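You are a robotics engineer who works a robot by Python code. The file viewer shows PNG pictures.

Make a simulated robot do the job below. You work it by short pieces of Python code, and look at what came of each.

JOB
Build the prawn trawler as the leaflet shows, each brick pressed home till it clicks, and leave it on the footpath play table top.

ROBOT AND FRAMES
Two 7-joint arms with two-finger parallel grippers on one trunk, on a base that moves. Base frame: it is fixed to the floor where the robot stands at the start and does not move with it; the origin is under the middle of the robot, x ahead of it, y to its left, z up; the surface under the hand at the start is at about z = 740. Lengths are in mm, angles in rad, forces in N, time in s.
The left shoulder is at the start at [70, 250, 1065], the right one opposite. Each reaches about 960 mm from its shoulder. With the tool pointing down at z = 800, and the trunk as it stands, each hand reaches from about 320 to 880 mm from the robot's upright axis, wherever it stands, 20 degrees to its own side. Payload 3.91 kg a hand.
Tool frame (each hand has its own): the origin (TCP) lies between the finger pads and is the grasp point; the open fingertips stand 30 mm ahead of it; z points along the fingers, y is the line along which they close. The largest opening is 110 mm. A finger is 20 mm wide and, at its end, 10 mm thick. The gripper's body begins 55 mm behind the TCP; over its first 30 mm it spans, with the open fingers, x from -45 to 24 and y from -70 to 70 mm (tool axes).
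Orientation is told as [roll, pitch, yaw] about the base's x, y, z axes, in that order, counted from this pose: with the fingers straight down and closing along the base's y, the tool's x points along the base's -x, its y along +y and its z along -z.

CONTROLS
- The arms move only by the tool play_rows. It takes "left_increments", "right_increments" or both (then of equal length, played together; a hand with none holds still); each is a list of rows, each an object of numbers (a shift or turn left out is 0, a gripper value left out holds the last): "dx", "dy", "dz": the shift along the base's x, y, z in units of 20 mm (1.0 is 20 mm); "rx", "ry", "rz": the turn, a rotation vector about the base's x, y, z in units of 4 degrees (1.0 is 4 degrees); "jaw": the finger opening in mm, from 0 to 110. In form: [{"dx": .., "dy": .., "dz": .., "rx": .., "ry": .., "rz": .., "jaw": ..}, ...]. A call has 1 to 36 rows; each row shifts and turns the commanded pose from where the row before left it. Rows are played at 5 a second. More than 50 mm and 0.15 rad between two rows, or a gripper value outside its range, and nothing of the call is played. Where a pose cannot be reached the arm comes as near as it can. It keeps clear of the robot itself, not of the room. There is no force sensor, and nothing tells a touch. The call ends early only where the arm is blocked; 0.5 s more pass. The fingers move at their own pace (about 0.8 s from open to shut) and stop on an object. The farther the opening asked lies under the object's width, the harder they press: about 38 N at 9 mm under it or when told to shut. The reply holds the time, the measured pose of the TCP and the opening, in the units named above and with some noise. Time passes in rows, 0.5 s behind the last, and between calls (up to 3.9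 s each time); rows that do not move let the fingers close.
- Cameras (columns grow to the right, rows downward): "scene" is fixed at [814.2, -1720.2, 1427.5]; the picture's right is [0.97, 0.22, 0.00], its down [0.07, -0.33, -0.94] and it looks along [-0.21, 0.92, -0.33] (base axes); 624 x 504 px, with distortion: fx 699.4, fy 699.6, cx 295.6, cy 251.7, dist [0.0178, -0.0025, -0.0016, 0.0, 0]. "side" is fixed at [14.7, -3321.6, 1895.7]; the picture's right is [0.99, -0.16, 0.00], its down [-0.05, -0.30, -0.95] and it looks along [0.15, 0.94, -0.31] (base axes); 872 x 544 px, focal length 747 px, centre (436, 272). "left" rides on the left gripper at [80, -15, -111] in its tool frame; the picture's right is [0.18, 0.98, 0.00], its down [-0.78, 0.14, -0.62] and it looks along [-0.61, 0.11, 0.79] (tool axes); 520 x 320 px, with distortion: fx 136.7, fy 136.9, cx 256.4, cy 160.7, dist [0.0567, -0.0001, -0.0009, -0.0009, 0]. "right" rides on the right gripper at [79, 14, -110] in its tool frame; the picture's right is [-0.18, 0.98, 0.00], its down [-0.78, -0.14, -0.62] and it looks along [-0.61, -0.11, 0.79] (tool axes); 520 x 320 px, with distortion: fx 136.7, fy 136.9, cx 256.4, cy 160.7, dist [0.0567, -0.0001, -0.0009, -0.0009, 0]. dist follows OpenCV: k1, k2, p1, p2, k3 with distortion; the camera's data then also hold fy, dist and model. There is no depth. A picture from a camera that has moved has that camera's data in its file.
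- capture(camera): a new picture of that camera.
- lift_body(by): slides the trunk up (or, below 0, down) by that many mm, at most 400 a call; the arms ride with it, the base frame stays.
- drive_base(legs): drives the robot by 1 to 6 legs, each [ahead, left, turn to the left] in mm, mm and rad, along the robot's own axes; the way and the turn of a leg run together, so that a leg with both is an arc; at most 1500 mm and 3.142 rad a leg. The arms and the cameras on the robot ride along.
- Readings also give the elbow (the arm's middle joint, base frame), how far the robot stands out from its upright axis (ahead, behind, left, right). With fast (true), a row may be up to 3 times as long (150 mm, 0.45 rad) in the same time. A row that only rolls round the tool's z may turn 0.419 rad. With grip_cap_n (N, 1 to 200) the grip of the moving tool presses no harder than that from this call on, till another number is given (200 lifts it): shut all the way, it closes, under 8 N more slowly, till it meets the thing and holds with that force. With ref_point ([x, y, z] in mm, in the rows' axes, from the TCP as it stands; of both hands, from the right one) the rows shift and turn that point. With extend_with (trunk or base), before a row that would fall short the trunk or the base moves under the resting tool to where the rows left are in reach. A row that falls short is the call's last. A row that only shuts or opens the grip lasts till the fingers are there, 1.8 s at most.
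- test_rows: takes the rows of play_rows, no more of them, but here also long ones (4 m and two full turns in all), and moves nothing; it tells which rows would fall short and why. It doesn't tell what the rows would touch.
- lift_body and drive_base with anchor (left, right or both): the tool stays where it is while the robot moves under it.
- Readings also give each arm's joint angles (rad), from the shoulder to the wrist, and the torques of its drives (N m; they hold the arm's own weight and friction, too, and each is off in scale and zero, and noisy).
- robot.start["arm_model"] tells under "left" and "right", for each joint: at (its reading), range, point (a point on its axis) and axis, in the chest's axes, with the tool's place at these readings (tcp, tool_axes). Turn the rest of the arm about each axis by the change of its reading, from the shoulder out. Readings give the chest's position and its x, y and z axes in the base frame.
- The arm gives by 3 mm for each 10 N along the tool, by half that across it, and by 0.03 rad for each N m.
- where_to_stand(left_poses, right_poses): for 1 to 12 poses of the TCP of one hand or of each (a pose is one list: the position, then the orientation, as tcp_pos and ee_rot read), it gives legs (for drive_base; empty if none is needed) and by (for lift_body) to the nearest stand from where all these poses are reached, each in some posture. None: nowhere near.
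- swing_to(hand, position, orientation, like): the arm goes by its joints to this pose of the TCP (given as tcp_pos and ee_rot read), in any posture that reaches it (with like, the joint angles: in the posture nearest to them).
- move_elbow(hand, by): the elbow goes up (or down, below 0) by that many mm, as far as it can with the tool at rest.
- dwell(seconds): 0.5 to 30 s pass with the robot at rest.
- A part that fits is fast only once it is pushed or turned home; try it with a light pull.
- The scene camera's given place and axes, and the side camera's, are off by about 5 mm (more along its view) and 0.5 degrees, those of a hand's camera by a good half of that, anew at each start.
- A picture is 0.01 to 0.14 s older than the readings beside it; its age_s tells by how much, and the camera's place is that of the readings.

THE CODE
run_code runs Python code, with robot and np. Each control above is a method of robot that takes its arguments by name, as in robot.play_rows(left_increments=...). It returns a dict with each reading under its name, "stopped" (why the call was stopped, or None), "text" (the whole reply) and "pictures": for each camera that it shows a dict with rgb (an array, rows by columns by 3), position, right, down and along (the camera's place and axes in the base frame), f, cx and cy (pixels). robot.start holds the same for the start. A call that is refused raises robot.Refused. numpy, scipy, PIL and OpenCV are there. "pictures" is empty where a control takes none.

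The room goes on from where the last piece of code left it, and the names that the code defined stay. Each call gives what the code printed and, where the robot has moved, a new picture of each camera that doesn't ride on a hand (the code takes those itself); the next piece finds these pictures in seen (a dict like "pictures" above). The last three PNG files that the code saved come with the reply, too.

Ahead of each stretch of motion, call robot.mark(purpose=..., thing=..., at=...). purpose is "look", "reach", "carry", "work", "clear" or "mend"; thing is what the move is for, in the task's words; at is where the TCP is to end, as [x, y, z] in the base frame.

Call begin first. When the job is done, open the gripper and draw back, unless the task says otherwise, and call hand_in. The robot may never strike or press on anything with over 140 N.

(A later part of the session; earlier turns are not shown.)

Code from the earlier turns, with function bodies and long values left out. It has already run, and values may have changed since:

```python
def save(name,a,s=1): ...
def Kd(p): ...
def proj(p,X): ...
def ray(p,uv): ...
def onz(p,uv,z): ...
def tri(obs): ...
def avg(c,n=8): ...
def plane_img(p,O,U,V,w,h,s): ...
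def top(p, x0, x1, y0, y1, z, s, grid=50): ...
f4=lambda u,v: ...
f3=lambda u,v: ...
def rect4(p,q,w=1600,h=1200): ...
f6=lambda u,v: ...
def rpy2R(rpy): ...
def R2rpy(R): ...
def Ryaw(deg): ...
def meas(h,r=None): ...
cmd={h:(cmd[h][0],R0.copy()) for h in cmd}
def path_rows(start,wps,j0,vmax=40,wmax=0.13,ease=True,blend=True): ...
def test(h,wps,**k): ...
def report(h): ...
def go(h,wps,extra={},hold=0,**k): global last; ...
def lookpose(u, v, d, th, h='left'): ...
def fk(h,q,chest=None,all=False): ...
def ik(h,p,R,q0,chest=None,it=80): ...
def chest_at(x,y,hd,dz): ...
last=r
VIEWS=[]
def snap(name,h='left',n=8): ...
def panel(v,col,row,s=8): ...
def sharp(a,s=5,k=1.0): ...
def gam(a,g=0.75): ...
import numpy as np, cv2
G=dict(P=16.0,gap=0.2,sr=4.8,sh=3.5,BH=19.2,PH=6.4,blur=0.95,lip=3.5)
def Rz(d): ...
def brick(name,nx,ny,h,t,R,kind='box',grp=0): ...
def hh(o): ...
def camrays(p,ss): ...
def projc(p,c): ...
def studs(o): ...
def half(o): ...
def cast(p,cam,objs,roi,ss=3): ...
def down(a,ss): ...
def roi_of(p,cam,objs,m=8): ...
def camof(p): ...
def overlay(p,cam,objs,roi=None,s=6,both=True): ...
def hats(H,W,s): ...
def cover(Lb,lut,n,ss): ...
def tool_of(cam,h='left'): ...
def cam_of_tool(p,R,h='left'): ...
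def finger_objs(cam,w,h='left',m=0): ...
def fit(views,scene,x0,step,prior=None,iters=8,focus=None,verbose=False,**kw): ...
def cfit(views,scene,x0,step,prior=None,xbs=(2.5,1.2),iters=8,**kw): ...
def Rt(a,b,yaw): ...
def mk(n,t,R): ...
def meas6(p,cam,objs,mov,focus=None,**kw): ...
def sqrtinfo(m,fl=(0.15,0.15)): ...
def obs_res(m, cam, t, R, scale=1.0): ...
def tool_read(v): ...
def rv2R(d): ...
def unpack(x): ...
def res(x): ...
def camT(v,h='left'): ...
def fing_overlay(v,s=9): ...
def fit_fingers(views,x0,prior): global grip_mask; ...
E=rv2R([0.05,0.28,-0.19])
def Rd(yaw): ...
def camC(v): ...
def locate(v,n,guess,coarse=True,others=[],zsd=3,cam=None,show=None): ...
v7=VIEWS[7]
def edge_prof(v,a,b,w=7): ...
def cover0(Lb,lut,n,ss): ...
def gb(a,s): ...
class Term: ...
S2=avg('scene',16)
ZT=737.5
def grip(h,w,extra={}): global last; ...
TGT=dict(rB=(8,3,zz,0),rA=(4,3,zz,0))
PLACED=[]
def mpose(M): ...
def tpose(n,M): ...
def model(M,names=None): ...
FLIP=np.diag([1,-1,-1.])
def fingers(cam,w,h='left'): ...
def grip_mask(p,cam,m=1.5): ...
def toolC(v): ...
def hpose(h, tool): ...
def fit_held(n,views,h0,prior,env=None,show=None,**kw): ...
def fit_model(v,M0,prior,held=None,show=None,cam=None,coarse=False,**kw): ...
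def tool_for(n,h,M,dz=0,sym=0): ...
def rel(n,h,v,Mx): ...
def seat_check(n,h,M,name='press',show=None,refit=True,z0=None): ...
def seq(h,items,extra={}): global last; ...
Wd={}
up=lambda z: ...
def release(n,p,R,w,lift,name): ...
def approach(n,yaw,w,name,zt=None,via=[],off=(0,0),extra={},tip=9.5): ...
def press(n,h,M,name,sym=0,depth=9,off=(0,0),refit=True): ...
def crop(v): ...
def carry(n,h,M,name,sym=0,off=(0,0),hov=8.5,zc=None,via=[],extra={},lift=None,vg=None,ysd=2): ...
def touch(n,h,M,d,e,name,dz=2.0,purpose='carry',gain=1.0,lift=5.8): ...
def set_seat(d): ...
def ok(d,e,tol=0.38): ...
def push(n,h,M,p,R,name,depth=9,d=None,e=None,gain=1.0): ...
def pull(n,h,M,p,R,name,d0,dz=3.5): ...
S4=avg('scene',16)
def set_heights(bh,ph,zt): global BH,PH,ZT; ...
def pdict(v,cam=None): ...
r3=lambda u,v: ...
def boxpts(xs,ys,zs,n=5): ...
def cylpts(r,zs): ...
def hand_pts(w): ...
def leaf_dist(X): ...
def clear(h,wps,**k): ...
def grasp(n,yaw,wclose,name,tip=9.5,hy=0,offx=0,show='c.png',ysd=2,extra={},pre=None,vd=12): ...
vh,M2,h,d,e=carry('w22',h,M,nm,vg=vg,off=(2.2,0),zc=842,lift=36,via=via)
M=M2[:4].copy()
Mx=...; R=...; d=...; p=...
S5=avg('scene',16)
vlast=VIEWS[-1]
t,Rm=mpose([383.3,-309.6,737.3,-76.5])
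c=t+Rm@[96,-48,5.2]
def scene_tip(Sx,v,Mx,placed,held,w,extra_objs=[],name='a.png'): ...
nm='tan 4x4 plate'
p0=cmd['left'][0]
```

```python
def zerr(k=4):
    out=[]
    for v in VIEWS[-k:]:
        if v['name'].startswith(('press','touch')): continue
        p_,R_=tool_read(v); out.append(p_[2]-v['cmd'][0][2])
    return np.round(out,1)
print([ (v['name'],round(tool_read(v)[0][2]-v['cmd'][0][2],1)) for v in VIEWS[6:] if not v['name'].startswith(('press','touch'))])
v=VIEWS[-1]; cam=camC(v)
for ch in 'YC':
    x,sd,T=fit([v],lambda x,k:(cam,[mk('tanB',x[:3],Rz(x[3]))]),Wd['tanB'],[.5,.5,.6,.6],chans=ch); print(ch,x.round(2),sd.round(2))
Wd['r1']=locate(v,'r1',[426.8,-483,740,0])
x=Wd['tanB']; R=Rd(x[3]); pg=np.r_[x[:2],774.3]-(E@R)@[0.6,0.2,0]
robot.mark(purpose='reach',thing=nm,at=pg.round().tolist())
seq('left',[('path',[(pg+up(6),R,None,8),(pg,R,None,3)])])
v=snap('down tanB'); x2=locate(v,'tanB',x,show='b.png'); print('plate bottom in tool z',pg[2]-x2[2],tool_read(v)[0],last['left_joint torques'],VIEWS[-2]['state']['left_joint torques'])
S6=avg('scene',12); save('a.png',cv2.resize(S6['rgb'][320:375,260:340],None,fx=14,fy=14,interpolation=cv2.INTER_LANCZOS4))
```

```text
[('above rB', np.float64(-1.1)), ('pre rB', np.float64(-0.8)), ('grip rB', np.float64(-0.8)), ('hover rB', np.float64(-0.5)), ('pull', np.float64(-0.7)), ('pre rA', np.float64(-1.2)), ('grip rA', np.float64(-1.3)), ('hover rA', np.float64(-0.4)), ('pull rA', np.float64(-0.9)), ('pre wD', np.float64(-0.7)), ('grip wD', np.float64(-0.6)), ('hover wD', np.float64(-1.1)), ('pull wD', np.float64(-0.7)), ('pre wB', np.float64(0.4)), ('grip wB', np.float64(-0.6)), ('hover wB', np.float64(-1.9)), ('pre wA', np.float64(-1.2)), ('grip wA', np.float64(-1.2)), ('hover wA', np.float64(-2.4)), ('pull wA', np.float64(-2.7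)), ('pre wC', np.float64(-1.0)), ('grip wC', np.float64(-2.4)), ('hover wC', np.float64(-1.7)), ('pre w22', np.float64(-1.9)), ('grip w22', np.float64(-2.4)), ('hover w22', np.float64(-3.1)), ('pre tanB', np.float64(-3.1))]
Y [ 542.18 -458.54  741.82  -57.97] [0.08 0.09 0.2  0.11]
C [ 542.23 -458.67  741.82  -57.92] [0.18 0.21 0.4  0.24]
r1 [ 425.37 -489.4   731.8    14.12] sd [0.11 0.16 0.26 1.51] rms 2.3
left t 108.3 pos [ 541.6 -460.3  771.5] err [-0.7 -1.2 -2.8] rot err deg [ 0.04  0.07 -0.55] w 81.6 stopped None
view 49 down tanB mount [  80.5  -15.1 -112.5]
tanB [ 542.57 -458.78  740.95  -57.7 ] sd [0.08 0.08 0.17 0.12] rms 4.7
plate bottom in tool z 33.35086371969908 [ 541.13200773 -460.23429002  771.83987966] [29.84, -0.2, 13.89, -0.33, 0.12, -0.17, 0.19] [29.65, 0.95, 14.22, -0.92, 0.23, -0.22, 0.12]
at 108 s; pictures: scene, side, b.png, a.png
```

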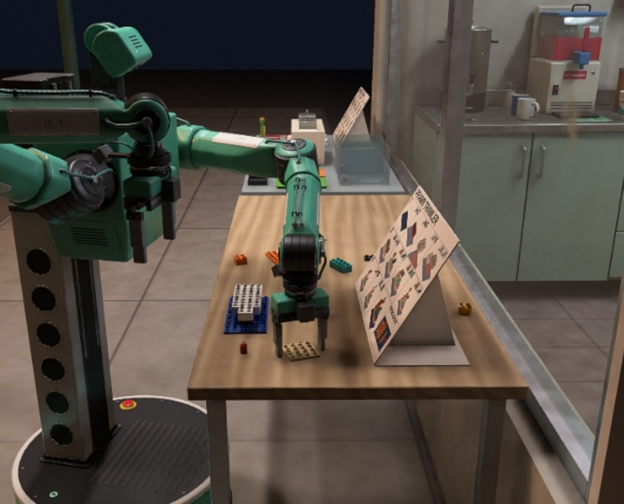

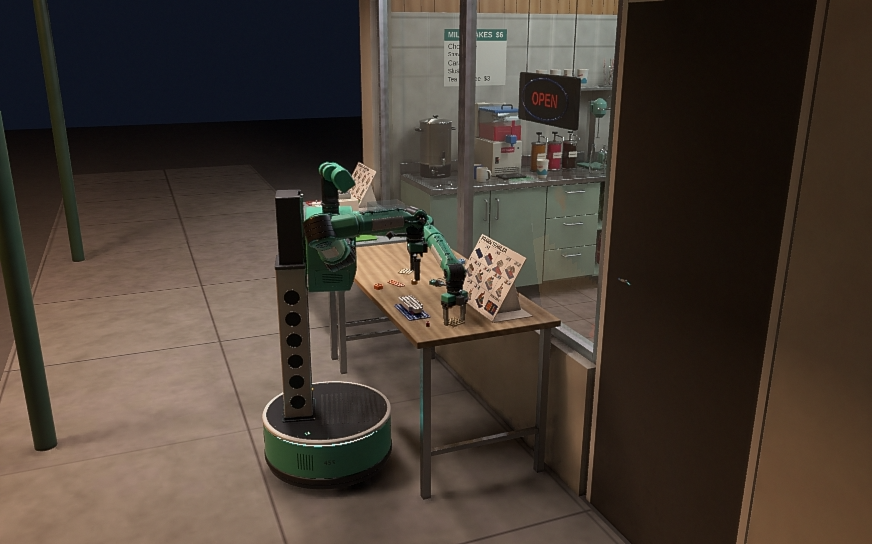

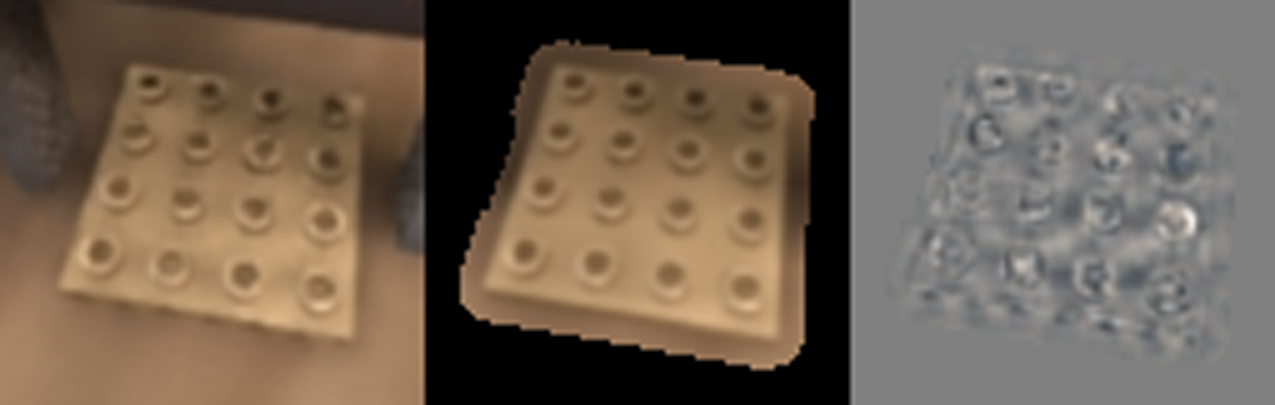

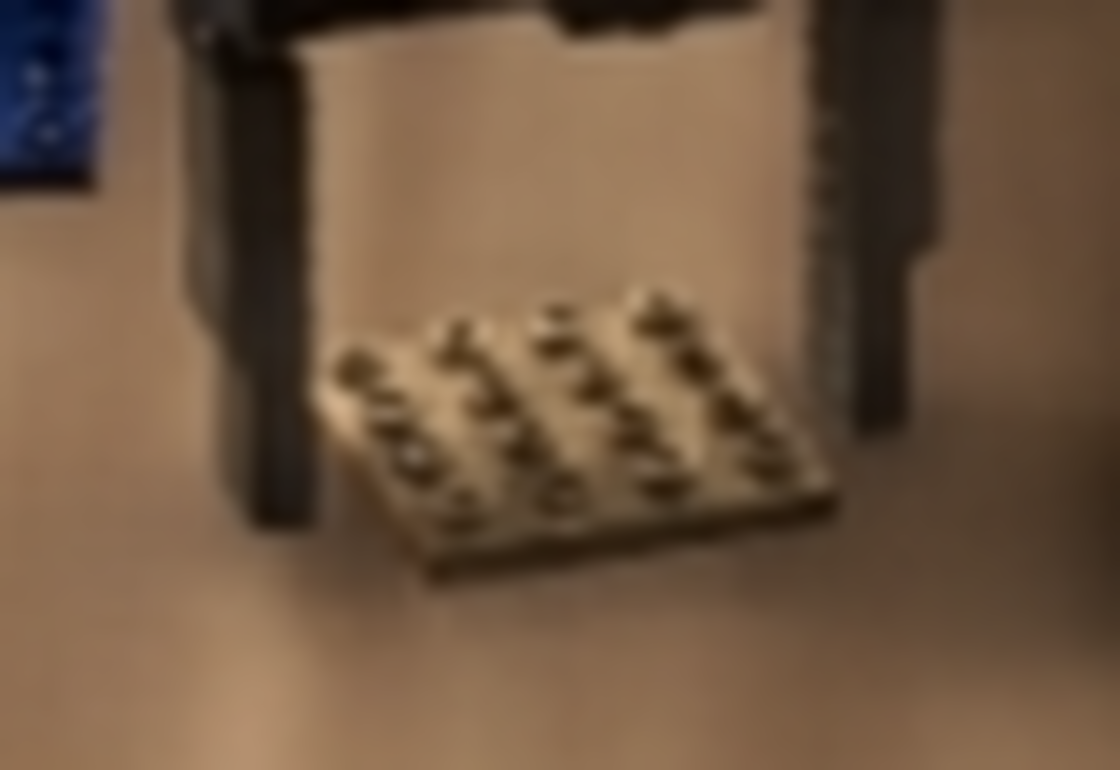

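```python
def scene_tip2(Sx,v,objs,w,name='c.png',x0=[6.8,12,-10,3,0]):
    Gs=dict(G); G['blur']=0.55; G['cblur']=1.2
    try:
        C0,Rc0=camof(Sx); tool=toolC(v)
        def sc(x,k):
            p,R=tool
            return (C0+Rc0.T@[x[0],x[1],x[2]],Rc0),objs+[brick('f',20,10,26,p+R@[0,s*(w/2+5)+x[4],30+x[3]],R@FLIP,'plain') for s in(-1,1)]+[brick('f',20,14,70,p+R@[0,s*(w/2+7)+x[4],6+x[3]],R@FLIP,'plain') for s in(-1,1)]
        x,sd,T=cfit([Sx],sc,x0,[1,1,15,1,1],prior=[20,20,3,5,1],xbs=(1.2,0.7,),iters=12,focus=list(range(len(objs)+2)))
        print(x.round(2),sd.round(2),T[0].rms); save(name,T[0].show(7)[::-1,::-1])
    finally: G.update(Gs)
    return x
x=scene_tip2(S6,v,[mk('tanB',x2[:3],Rz(x2[3]))],81.6,x0=[7.5,9.5,-10,3,0])
print('tips over the plate bottom',pg[2]-30-x[3]-x2[2])
```

```text
[ 7.73  9.68  6.37  1.67 -0.36] [0.14 0.14 1.3  0.27 0.17] 6.922268642467939
tips over the plate bottom 1.6799050858043074
at 108 s; pictures: c.png
```

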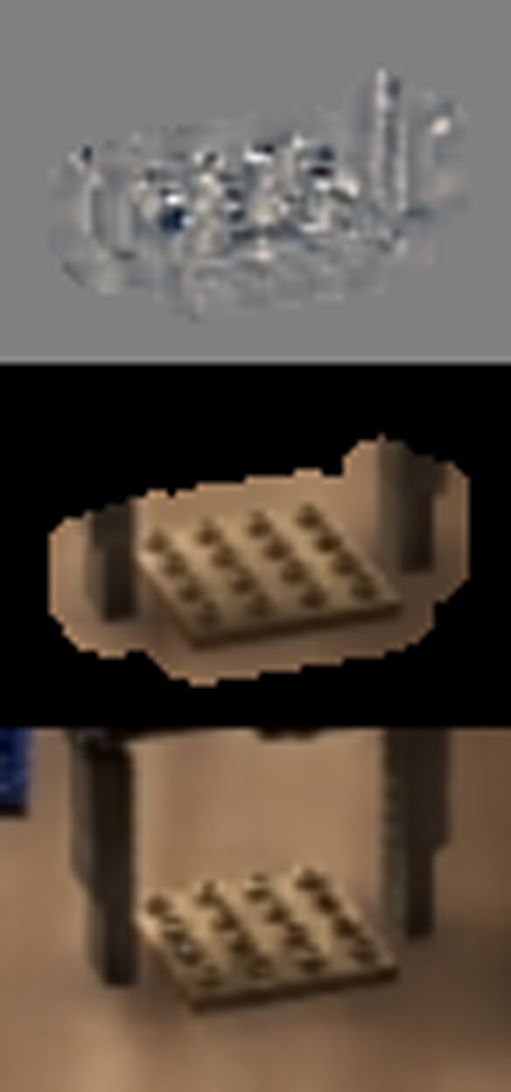

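```python
def upd_ZT():
    global ZT
    e=[tool_read(v)[0][2]-v['cmd'][0][2] for v in VIEWS if not v['name'].startswith(('press','touch'))][-4:]
    ZT=736.3-np.mean(e); return ZT
print(upd_ZT())
seq('left',[('path',[(pg-up(0.8),R,None,3)]),('hold',1),('jaw',50)])
vg=snap('grip tanB')
hf=fit_held('tanB',[vg],[0.3,0.16,33.3,0,0,0],[3,1,3,2,2,2],show='c.png')
h=fit_held('tanB',[vg],[0.3,0.16,33.4,0,0,0],[3,1,.1,2,.1,.1])
TGT['tanB']=(7,3,TGT['tanB'][2],0)
vh,M2,h,d,e=carry('tanB',h,M,nm,vg=vg,off=(0,0),zc=840,lift=52,hov=9)
```

```text
739.0641862492008
left t 109.2 pos [ 541.  -459.1  770.8] err [-1.3  0.  -2.7] rot err deg [0.17 0.09 0.03] w 62.8 stopped None
view 50 grip tanB mount [  81.3  -14.7 -111. ]
held tanB [ 0.64  0.09 32.33 -0.35  0.51 -0.84] sd [0.14 0.08 0.21 0.16 0.33 0.36] [5.5]
held tanB [ 0.23  0.14 33.38 -0.09  0.01 -0.04] sd [0.08 0.08 0.09 0.14 0.1  0.1 ] [5.5]
leaflet clearance 107 (row 0 of 10), at the end 234
left t 111.5 pos [ 386.  -324.4  822.6] err [-0.8 -0.6 -3.4] rot err deg [0.27 0.13 0.24] w 62.8 stopped None
view 51 hover tanB mount [  80.5  -15.  -112.6]
model [ 383.05 -309.33  739.54  -76.7    -0.59    0.16] sd [0.02 0.02 0.06 0.02 0.02 0.03] 4.5
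held tanB [ 0.16  0.25 33.29  0.22  0.06  0.07] sd [0.06 0.05 0.08 0.09 0.09 0.09] [5.5, 5.1]
  part off its seat (i,j,up) [-0.72  0.28  8.42] deg [0.4  0.59 0.51]
at 112 s; pictures: scene, side, a.png, b.png, c.png
```

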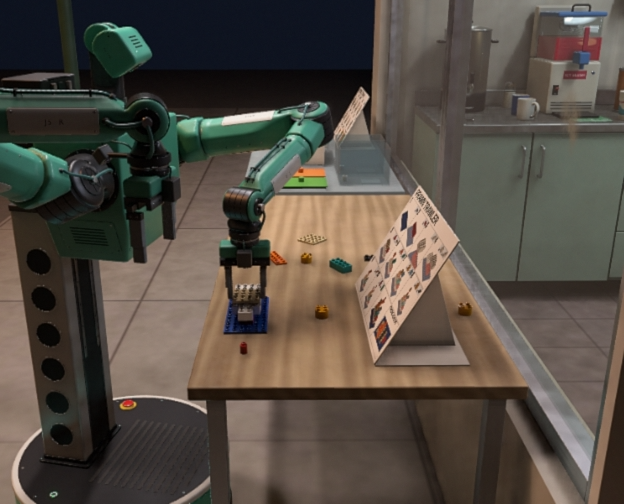

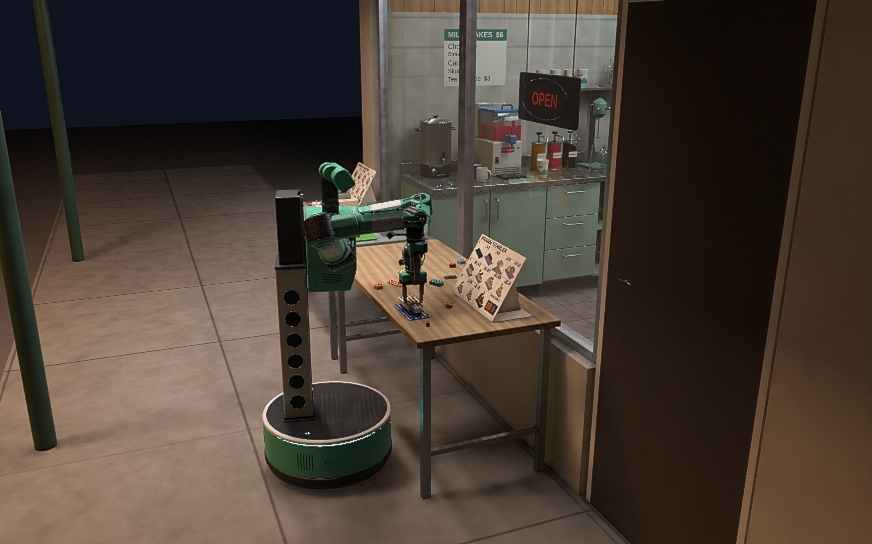

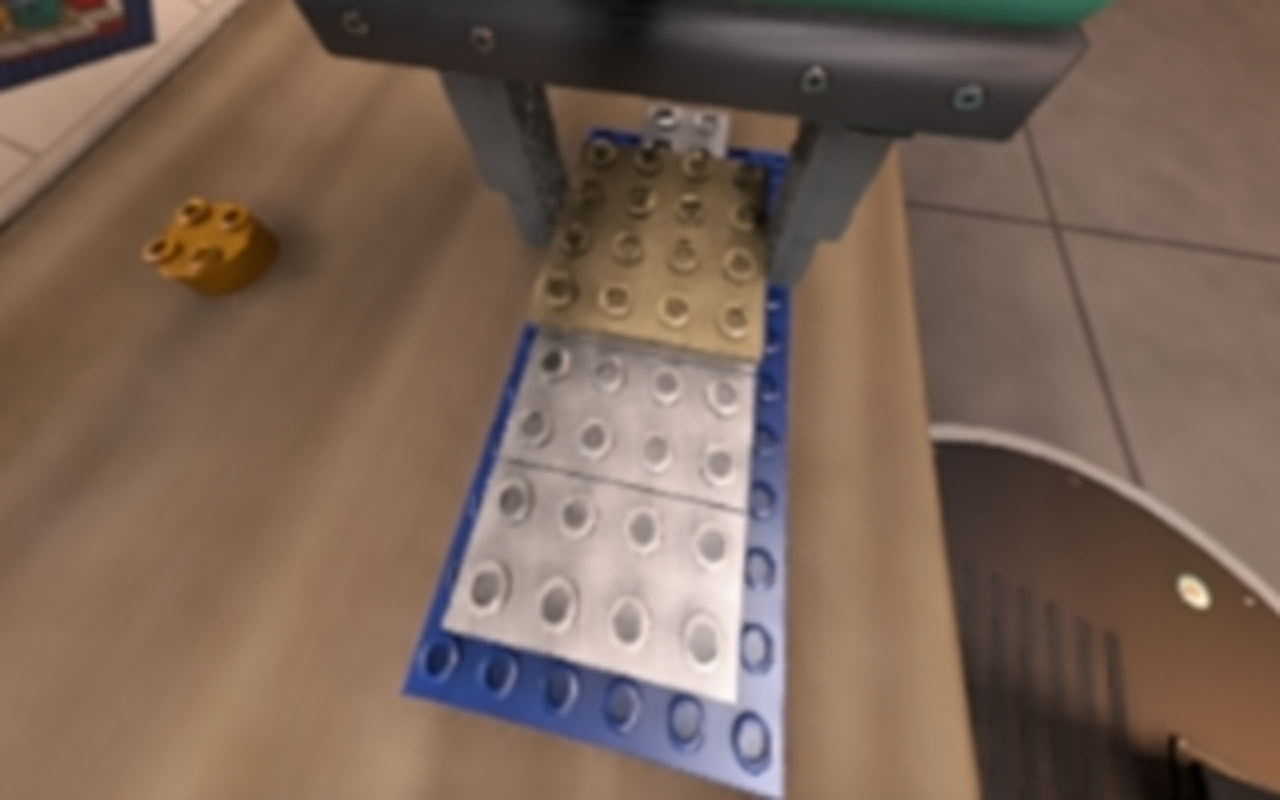

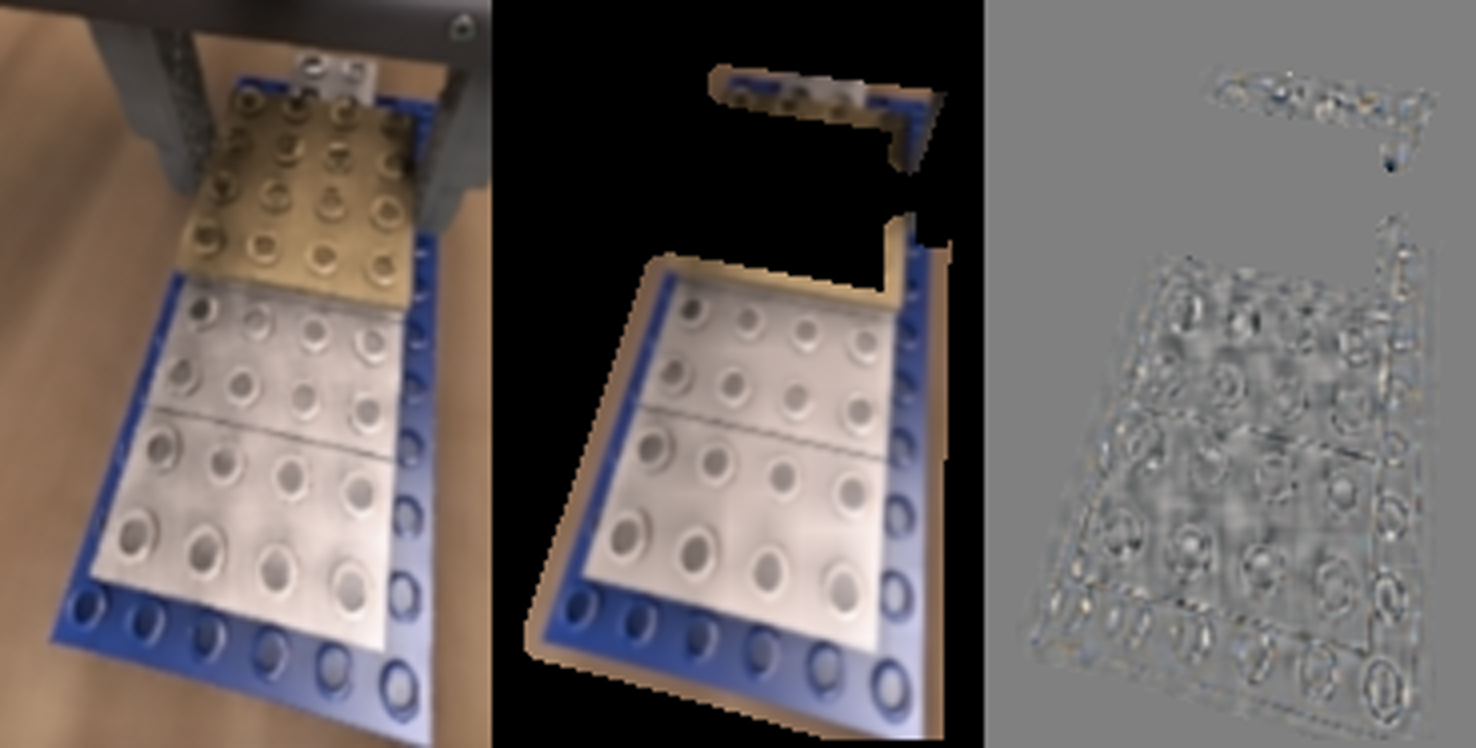

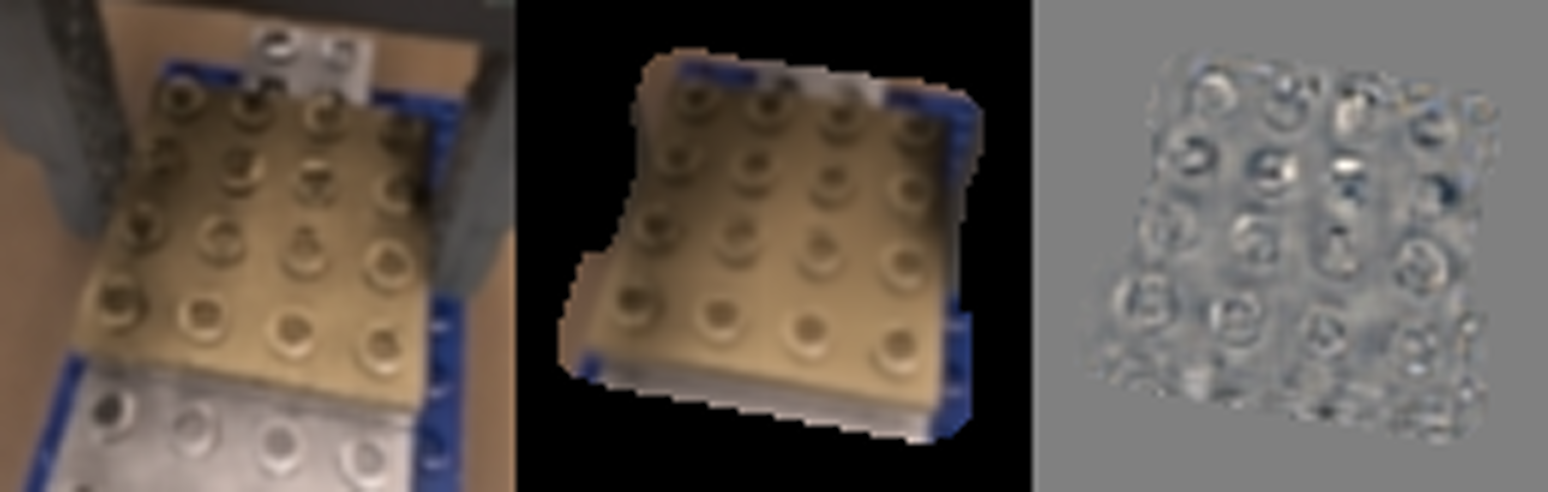

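```python
h[1]=0.18; h[3]=0.02; d,e=rel('tanB',h,vh,M2)
BIAS=np.array([0.05,-0.05,0.]); M=M2[:4].copy(); set_seat(d)
p,R,Mx,d,e=touch('tanB',h,M,d,e,nm,dz=1.3)
```

```text
part off its seat (i,j,up) [-0.72  0.22  8.41] deg [0.4  0.59 0.32]
seat z 817.57
left t 112.4 pos [ 385.6 -325.1  818.8] err [-1.1 -0.5 -0.1] rot err deg [-0.06  0.05 -0.08] w 62.8 stopped None
view 52 touch tanB mount [  80.3  -14.7 -111.5]
model [ 383.22 -308.72  737.26  -76.73   -0.13    0.15] sd [0.02 0.02 0.05 0.02 0.02 0.03] 4.5
  part off its seat (i,j,up) [ 0.18 -0.23  3.69] deg [0.29 0.14 0.03]
at 112 s; pictures: scene, side, a.png
```

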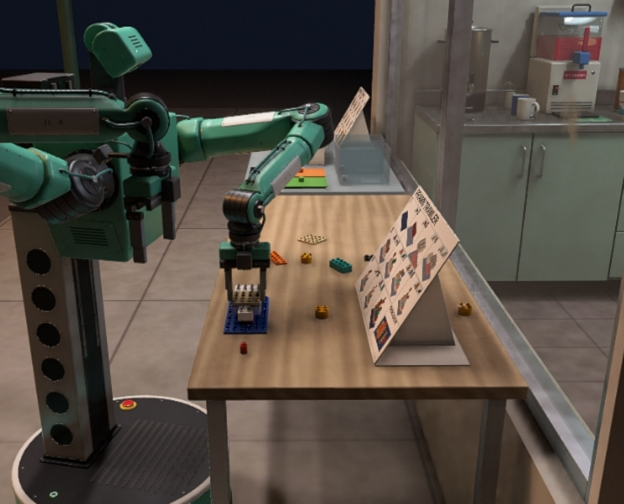

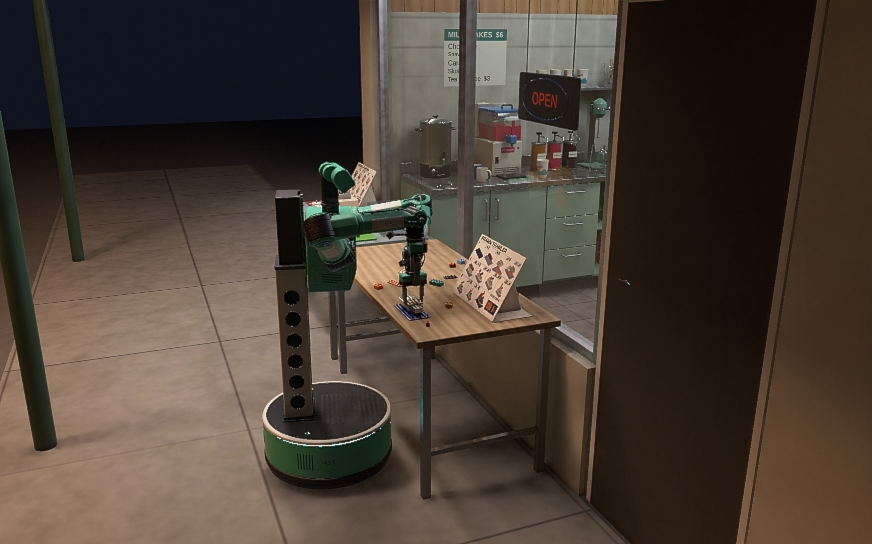

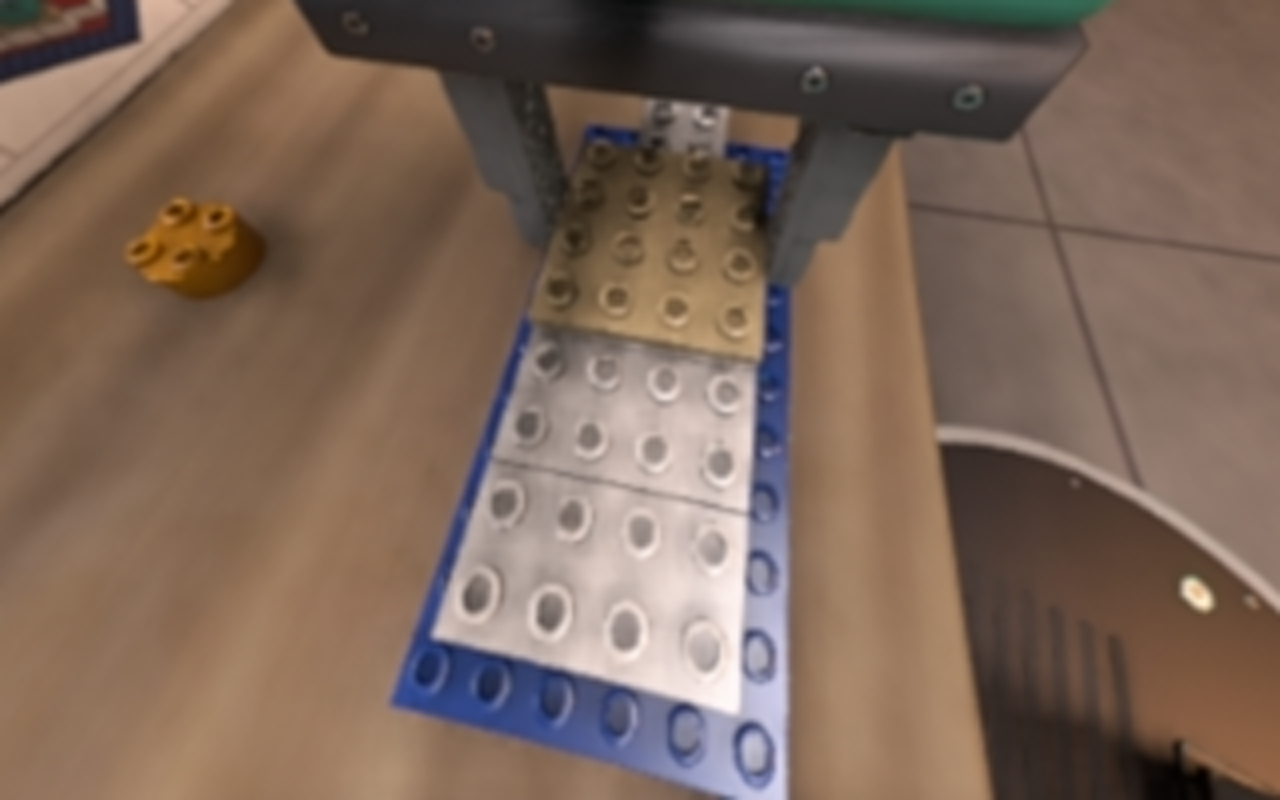

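```python
vt=VIEWS[-1]
p,R,Mx,d,e=push('tanB',h,M,p,R,nm,depth=12)
vp=VIEWS[-1]
save('b.png',np.clip(128+3*(vp['f32']-vt['f32'])[60:180,200:320][::-1,::-1],0,255).astype(np.uint8),7)
```

```text
left t 113.7 pos [ 385.  -325.2  817.1] err [-1.7 -0.6 11.5] rot err deg [-0.13 -0.43 -0.13] w 62.8 stopped None
view 53 press tanB mount [  80.8  -14.6 -110.3]
model [ 382.91 -308.39  725.93  -76.68    0.04    0.47] sd [0.02 0.02 0.05 0.02 0.02 0.03] 4.7
  part off its seat (i,j,up) [ 0.38 -0.23  1.79] deg [ 0.56 -0.09 -0.02]
  force about 46 N [11.45, -2.78, 1.21, 0.38, 0.15, 0.39, 0.21]
at 114 s; pictures: scene, side, a.png, b.png
```

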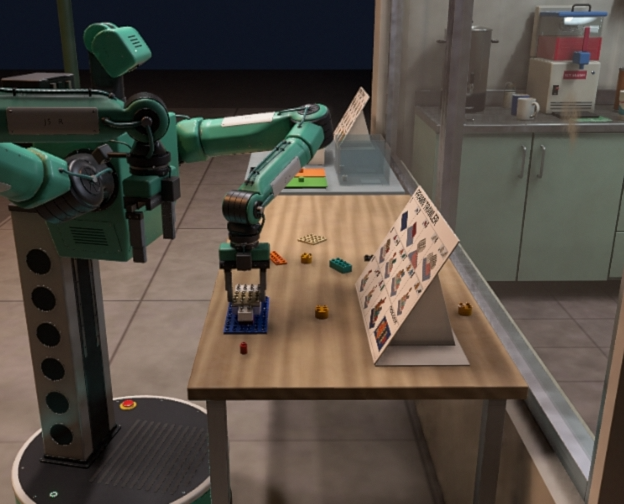

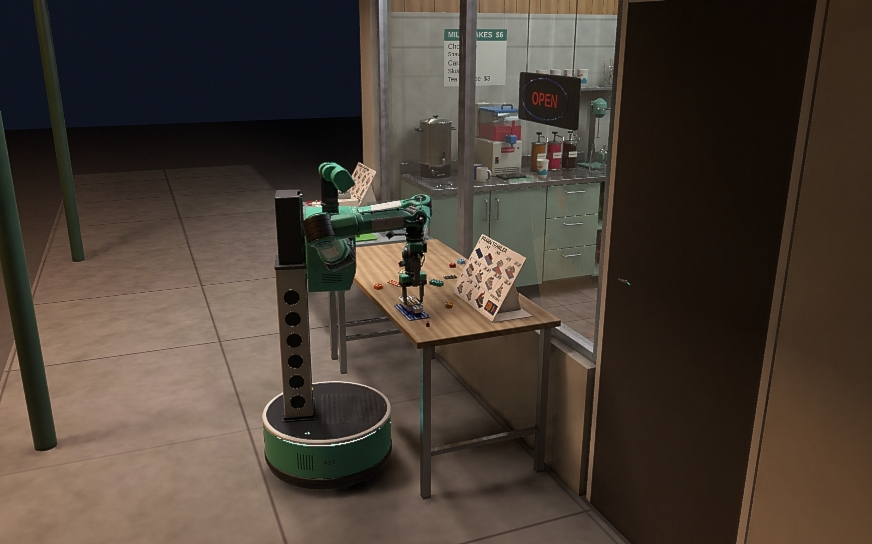

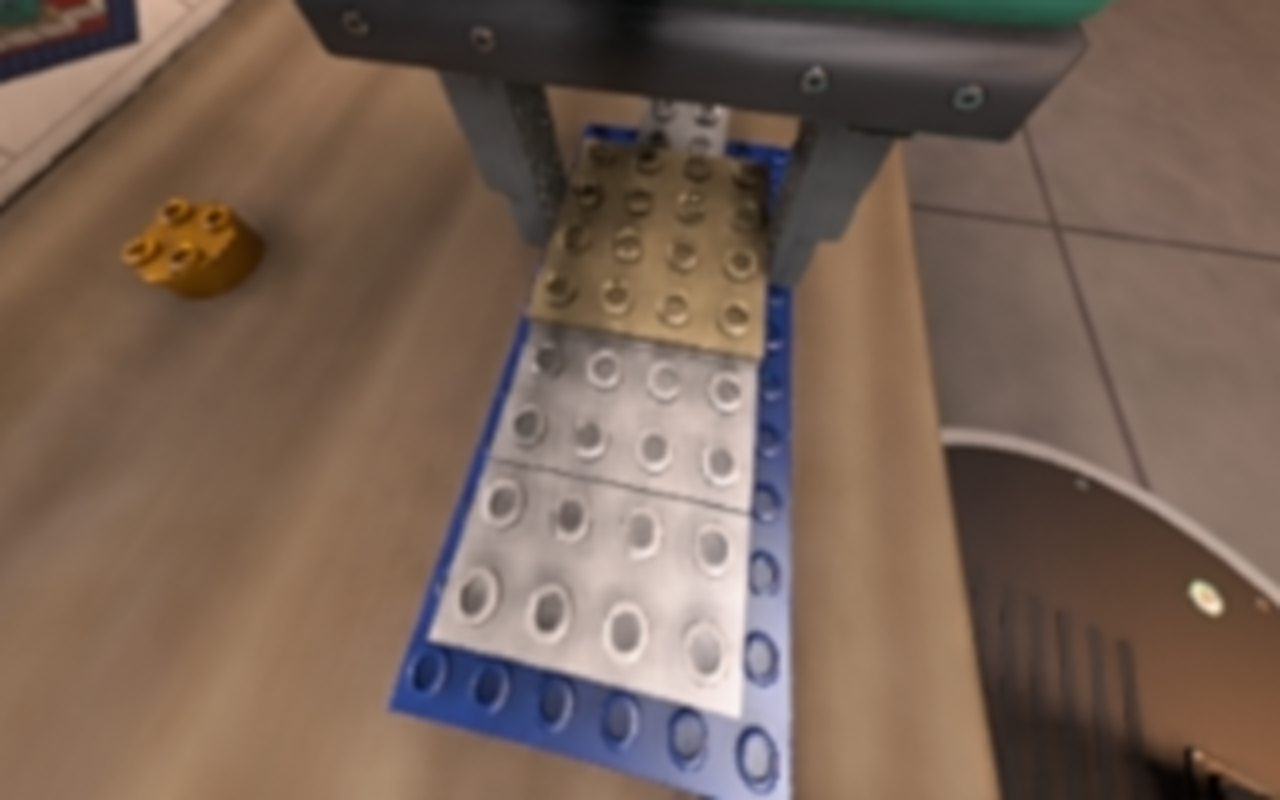

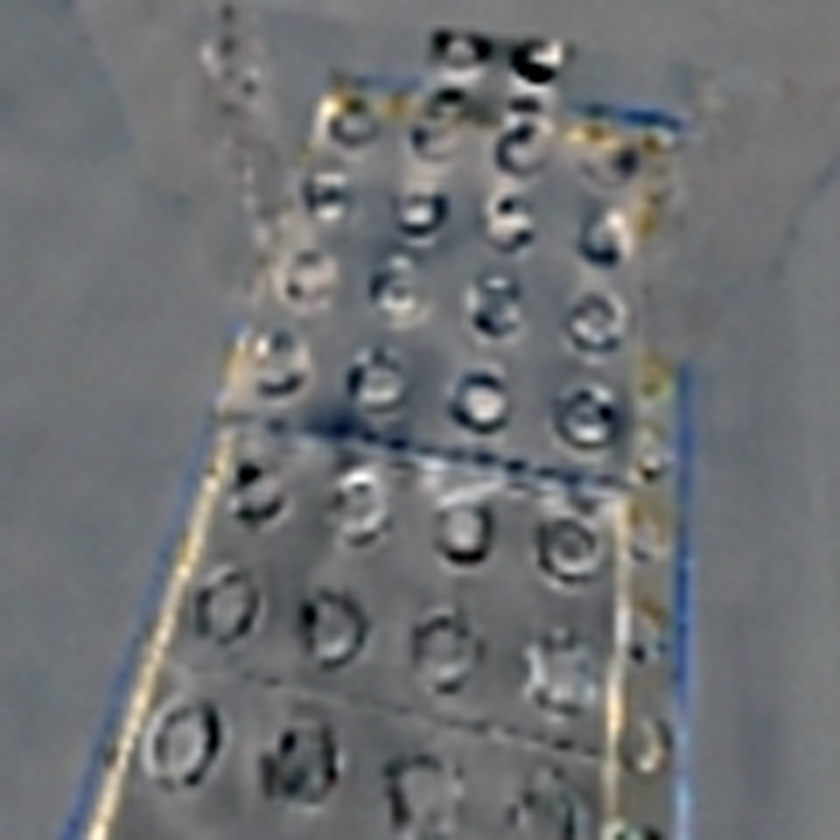

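```python
Mt=fit_model(vt,[383.22,-308.72,737.26,-76.73,-0.13,0.15],[3,3,5,2,.4,.4],held=('tanB',h))
ht=fit_held('tanB',[vt],h,[.01,.01,3,.01,2,.01],env=[model(Mt)])
hp=fit_held('tanB',[vp],h,[.01,.01,3,.01,2,.01],env=[model(Mx)])
rel('tanB',ht,vt,Mt); rel('tanB',hp,vp,Mx)
S7=avg('scene',12); save('a.png',cv2.resize(S7['rgb'][262:345,210:300],None,fx=12,fy=12,interpolation=cv2.INTER_LANCZOS4))
```

```text
model [ 383.23 -308.72  737.22  -76.74   -0.11    0.14] sd [0.02 0.02 0.05 0.02 0.02 0.03] 4.5
held tanB [ 0.16  0.18 32.82  0.02  0.24  0.07] sd [0.01 0.01 0.1  0.01 0.21 0.01] [5.1]
held tanB [ 0.16  0.18 31.79  0.02  0.58  0.07] sd [0.01 0.01 0.11 0.01 0.22 0.01] [5.3]
  part off its seat (i,j,up) [ 0.17 -0.23  4.2 ] deg [0.27 0.3  0.04]
  part off its seat (i,j,up) [ 0.38 -0.24  3.29] deg [ 0.56  0.43 -0.02]
at 114 s; pictures: a.png
```

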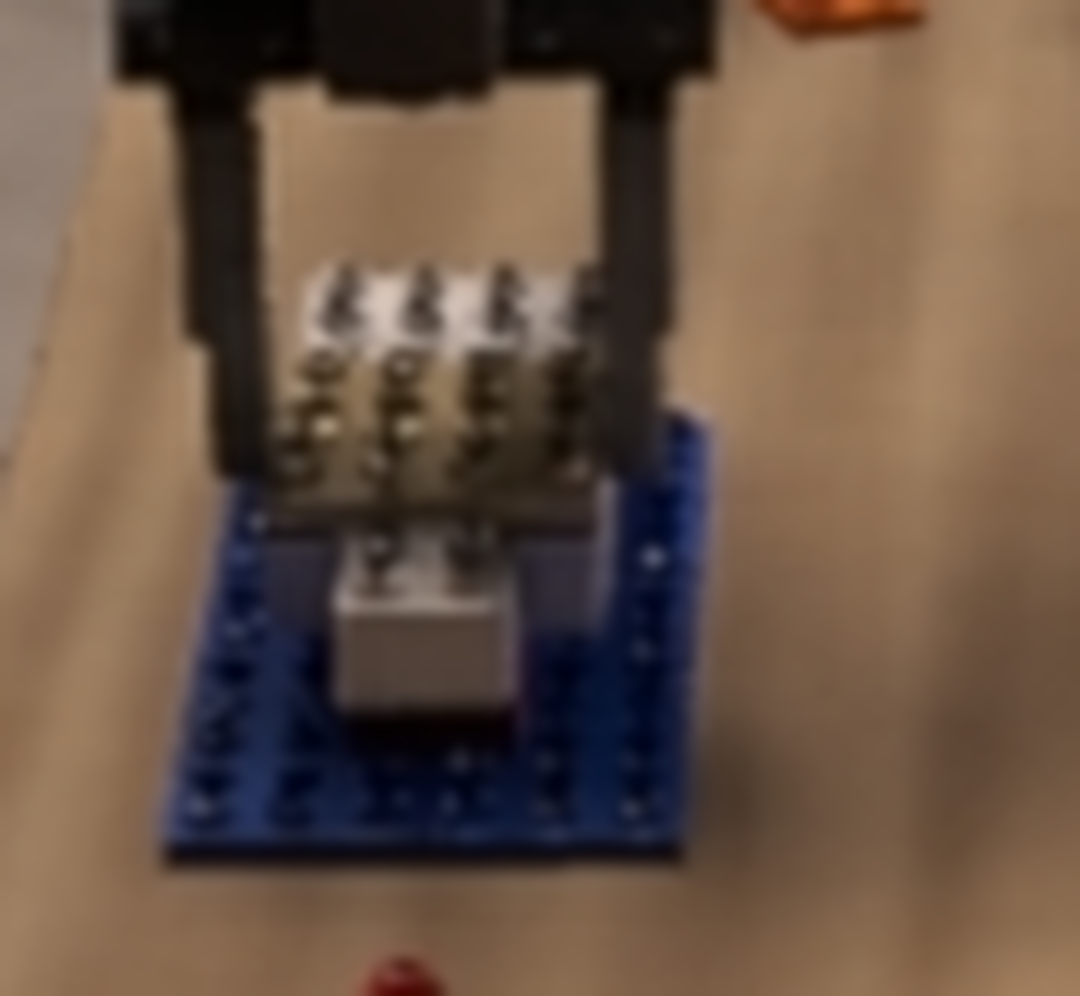

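```python
def fit_part_on(v,n,Mx,z0=1.5,show=None,w=None):
    """joint fit of the model and of the height and tilt of part n over its seat"""
    cam=camC(v); v['held']=False
    def sc(x,k):
        t,R_=tpose(n,x[:6]); Rm=mpose(x[:6])[1]
        return cam,model(x[:6],[a for a in PLACED if a!=n])+[mk(n,t+Rm@[0,0,x[6]],Rm@Rt(x[7],x[8],0)@Rm.T@R_)]
    x,sd,T=cfit([v],sc,np.r_[Mx[:6],z0,0,0],[.4,.4,.5,.25,.3,.3,.6,.8,.8],prior=[3,3,8,2,1,1,3,1.5,1.5],xbs=(1.5,),iters=8)
    print('model',x[:6].round(2),n,'over its seat %.2f (sd %.2f) tilt'%(x[6],sd[6]),x[7:].round(2),'rms %.1f'%T[0].rms)
    if show: save(show,T[0].show(4))
    return x
def thumb(n,M,p,R,name,force,w=8,top=None):
    zc=p[2]+(top if top is not None else 13.0)
    seq('left',[('path',[(np.r_[p[:2],zc-force*0.3],R,None,4.5)])])
    v=snap('press thumb '+n); z0=M[2]-(last['left_tcp_pos'][2]-cmd['left'][0][2]+2.8)
    x=fit_part_on(v,n,np.r_[M[:2],z0,M[3],0,0],show='b.png')
    print('  hand over the seat pose by %.1f, force about %.0f N'%(cmd['left'][0][2]+M[2]-x[2]-p[2],(M[2]-x[2])/0.3),last['left_joint torques'])
    save('a.png',v['rgb'][:200,100:420][::-1,::-1],4); return x
robot.mark(purpose='work',thing=nm,at=(p+up(10)).round().tolist())
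seq('left',[('path',[(p+up(2.5),R,None,6)]),('hold',1),('jaw',74),('path',[(p+up(19),R,None,12)]),('jaw',8),('path',[(p+up(14),R,None,5)])])
M[:2]=Mx[:2]; M[3]=Mx[3]
x=thumb('tanB',M,p,R,nm,64)
```

```text
left t 116.9 pos [ 385.2 -324.4  829.1] err [-1.5  0.2 -2.5] rot err deg [ 0.21  0.12 -0.13] w 7.6 stopped None
left t 118.4 pos [ 384.2 -323.6  826.2] err [-2.5  1.  14.8] rot err deg [ 0.24  0.01 -0.13] w 7.5 stopped None
view 54 press thumb tanB mount [  80.5  -14.8 -109.6]
model [ 383.15 -308.86  723.38  -76.67   -0.47   -0.01] tanB over its seat 0.78 (sd 0.14) tilt [-0.63 -0.17] rms 4.5
  hand over the seat pose by 10.0, force about 54 N [8.05, -3.98, -1.54, -0.9, -0.43, 0.79, 0.1]
at 118 s; pictures: scene, side, b.png, a.png
```

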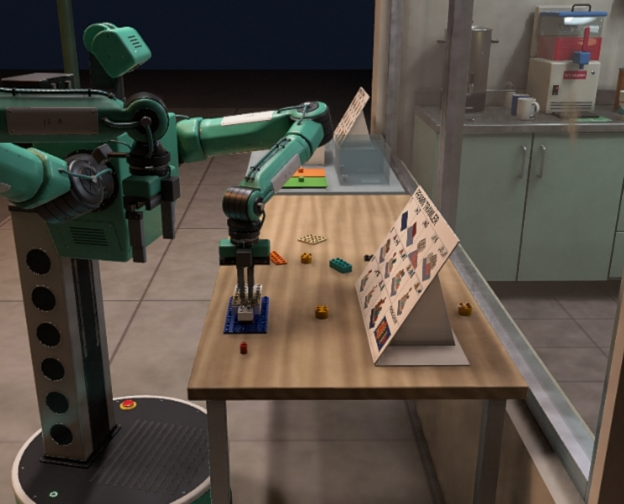

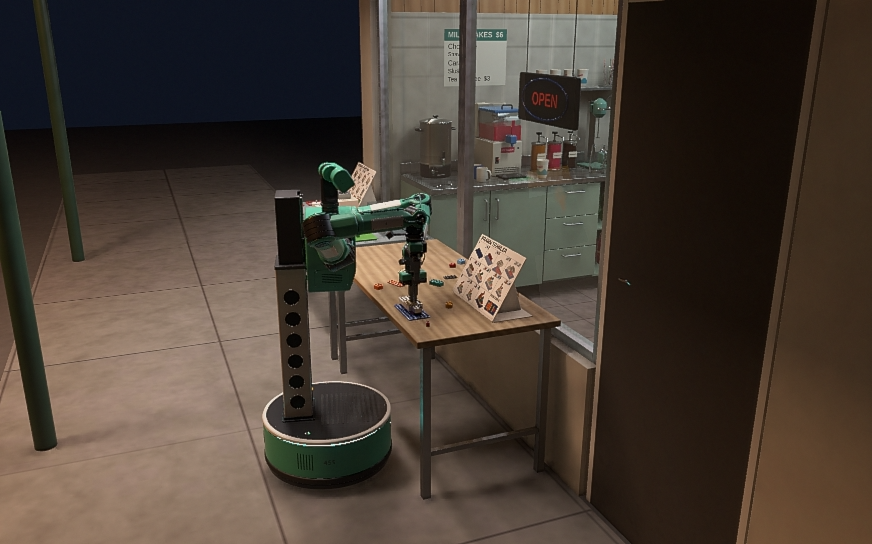

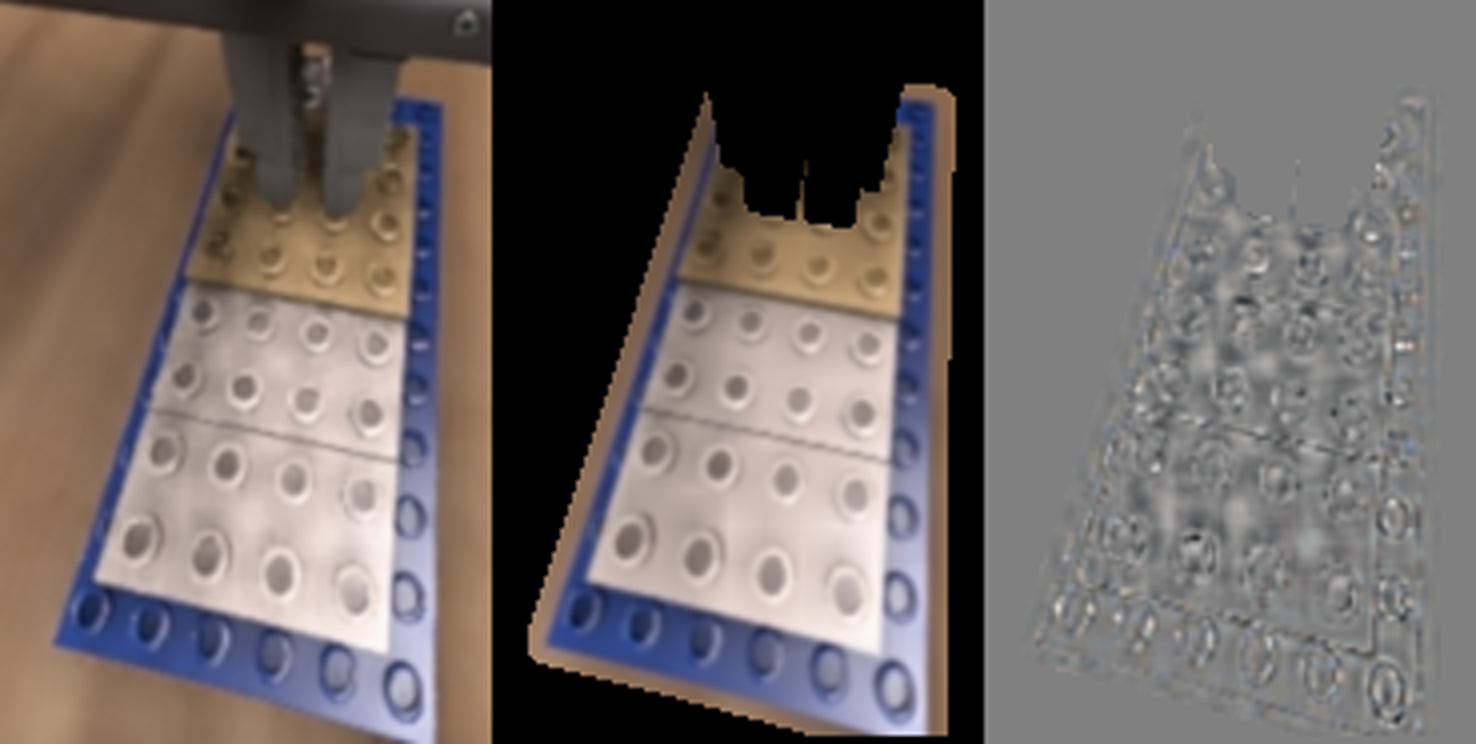

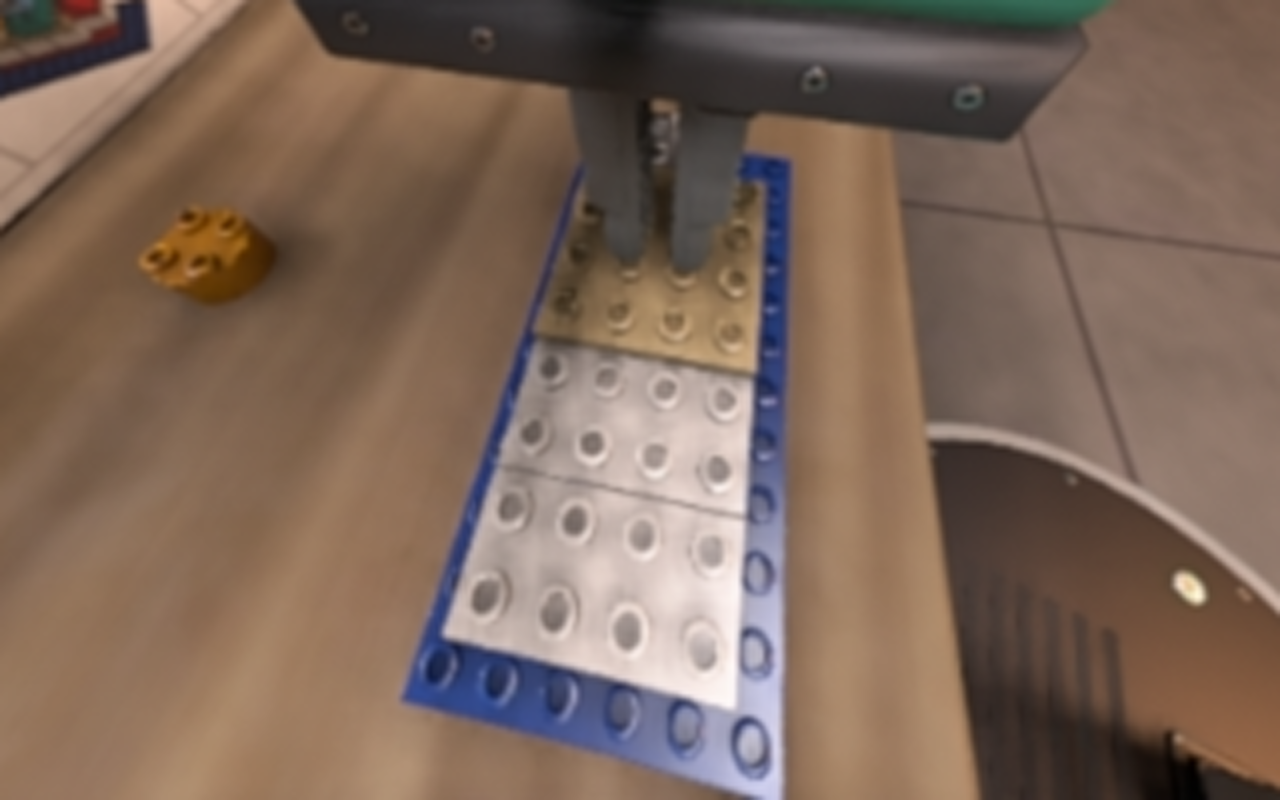

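```python
S8=avg('scene',12)
c=lambda s:cv2.resize(np.clip(s['f32'][285:325,222:275]*1.5,0,255).astype(np.uint8),None,fx=15,fy=15,interpolation=cv2.INTER_LANCZOS4)
save('a.png',np.hstack([c(S7),c(S8)]))
for s in (S7,S8): print(s['f32'][299:318,234:237].mean(1).round().astype(int).tolist())
for s in (S7,S8): print(s['f32'][299:318,254:258].mean(1).round().astype(int).tolist())
```

```text
[[52, 40, 26], [68, 57, 44], [56, 44, 32], [59, 46, 34], [70, 58, 47], [53, 42, 34], [44, 35, 32], [30, 23, 26], [48, 42, 49], [47, 42, 53], [44, 40, 52], [42, 38, 50], [40, 36, 47], [38, 34, 46], [34, 31, 46], [27, 27, 46], [19, 21, 44], [16, 19, 44], [7, 11, 35]]
[[68, 51, 33], [77, 60, 41], [91, 75, 57], [65, 50, 34], [69, 56, 43], [70, 58, 49], [54, 44, 40], [76, 67, 68], [54, 46, 52], [46, 41, 50], [43, 39, 50], [40, 36, 49], [39, 35, 47], [39, 35, 47], [34, 31, 45], [26, 26, 43], [18, 20, 42], [20, 23, 47], [10, 14, 39]]
[[35, 26, 16], [43, 33, 23], [51, 40, 30], [47, 36, 27], [53, 42, 34], [53, 43, 38], [41, 32, 30], [33, 26, 28], [50, 44, 51], [49, 43, 53], [47, 41, 52], [47, 42, 52], [47, 42, 51], [45, 40, 51], [42, 39, 53], [31, 30, 48], [18, 19, 41], [12, 14, 38], [7, 8, 32]]
[[47, 37, 25], [46, 36, 24], [43, 34, 21], [48, 38, 25], [47, 36, 24], [51, 40, 31], [48, 38, 33], [49, 40, 41], [50, 43, 49], [48, 42, 51], [46, 41, 52], [46, 41, 52], [45, 40, 52], [44, 40, 51], [41, 37, 51], [28, 26, 43], [13, 13, 33], [12, 13, 36], [7, 9, 32]]
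at 118 s; pictures: a.png
```

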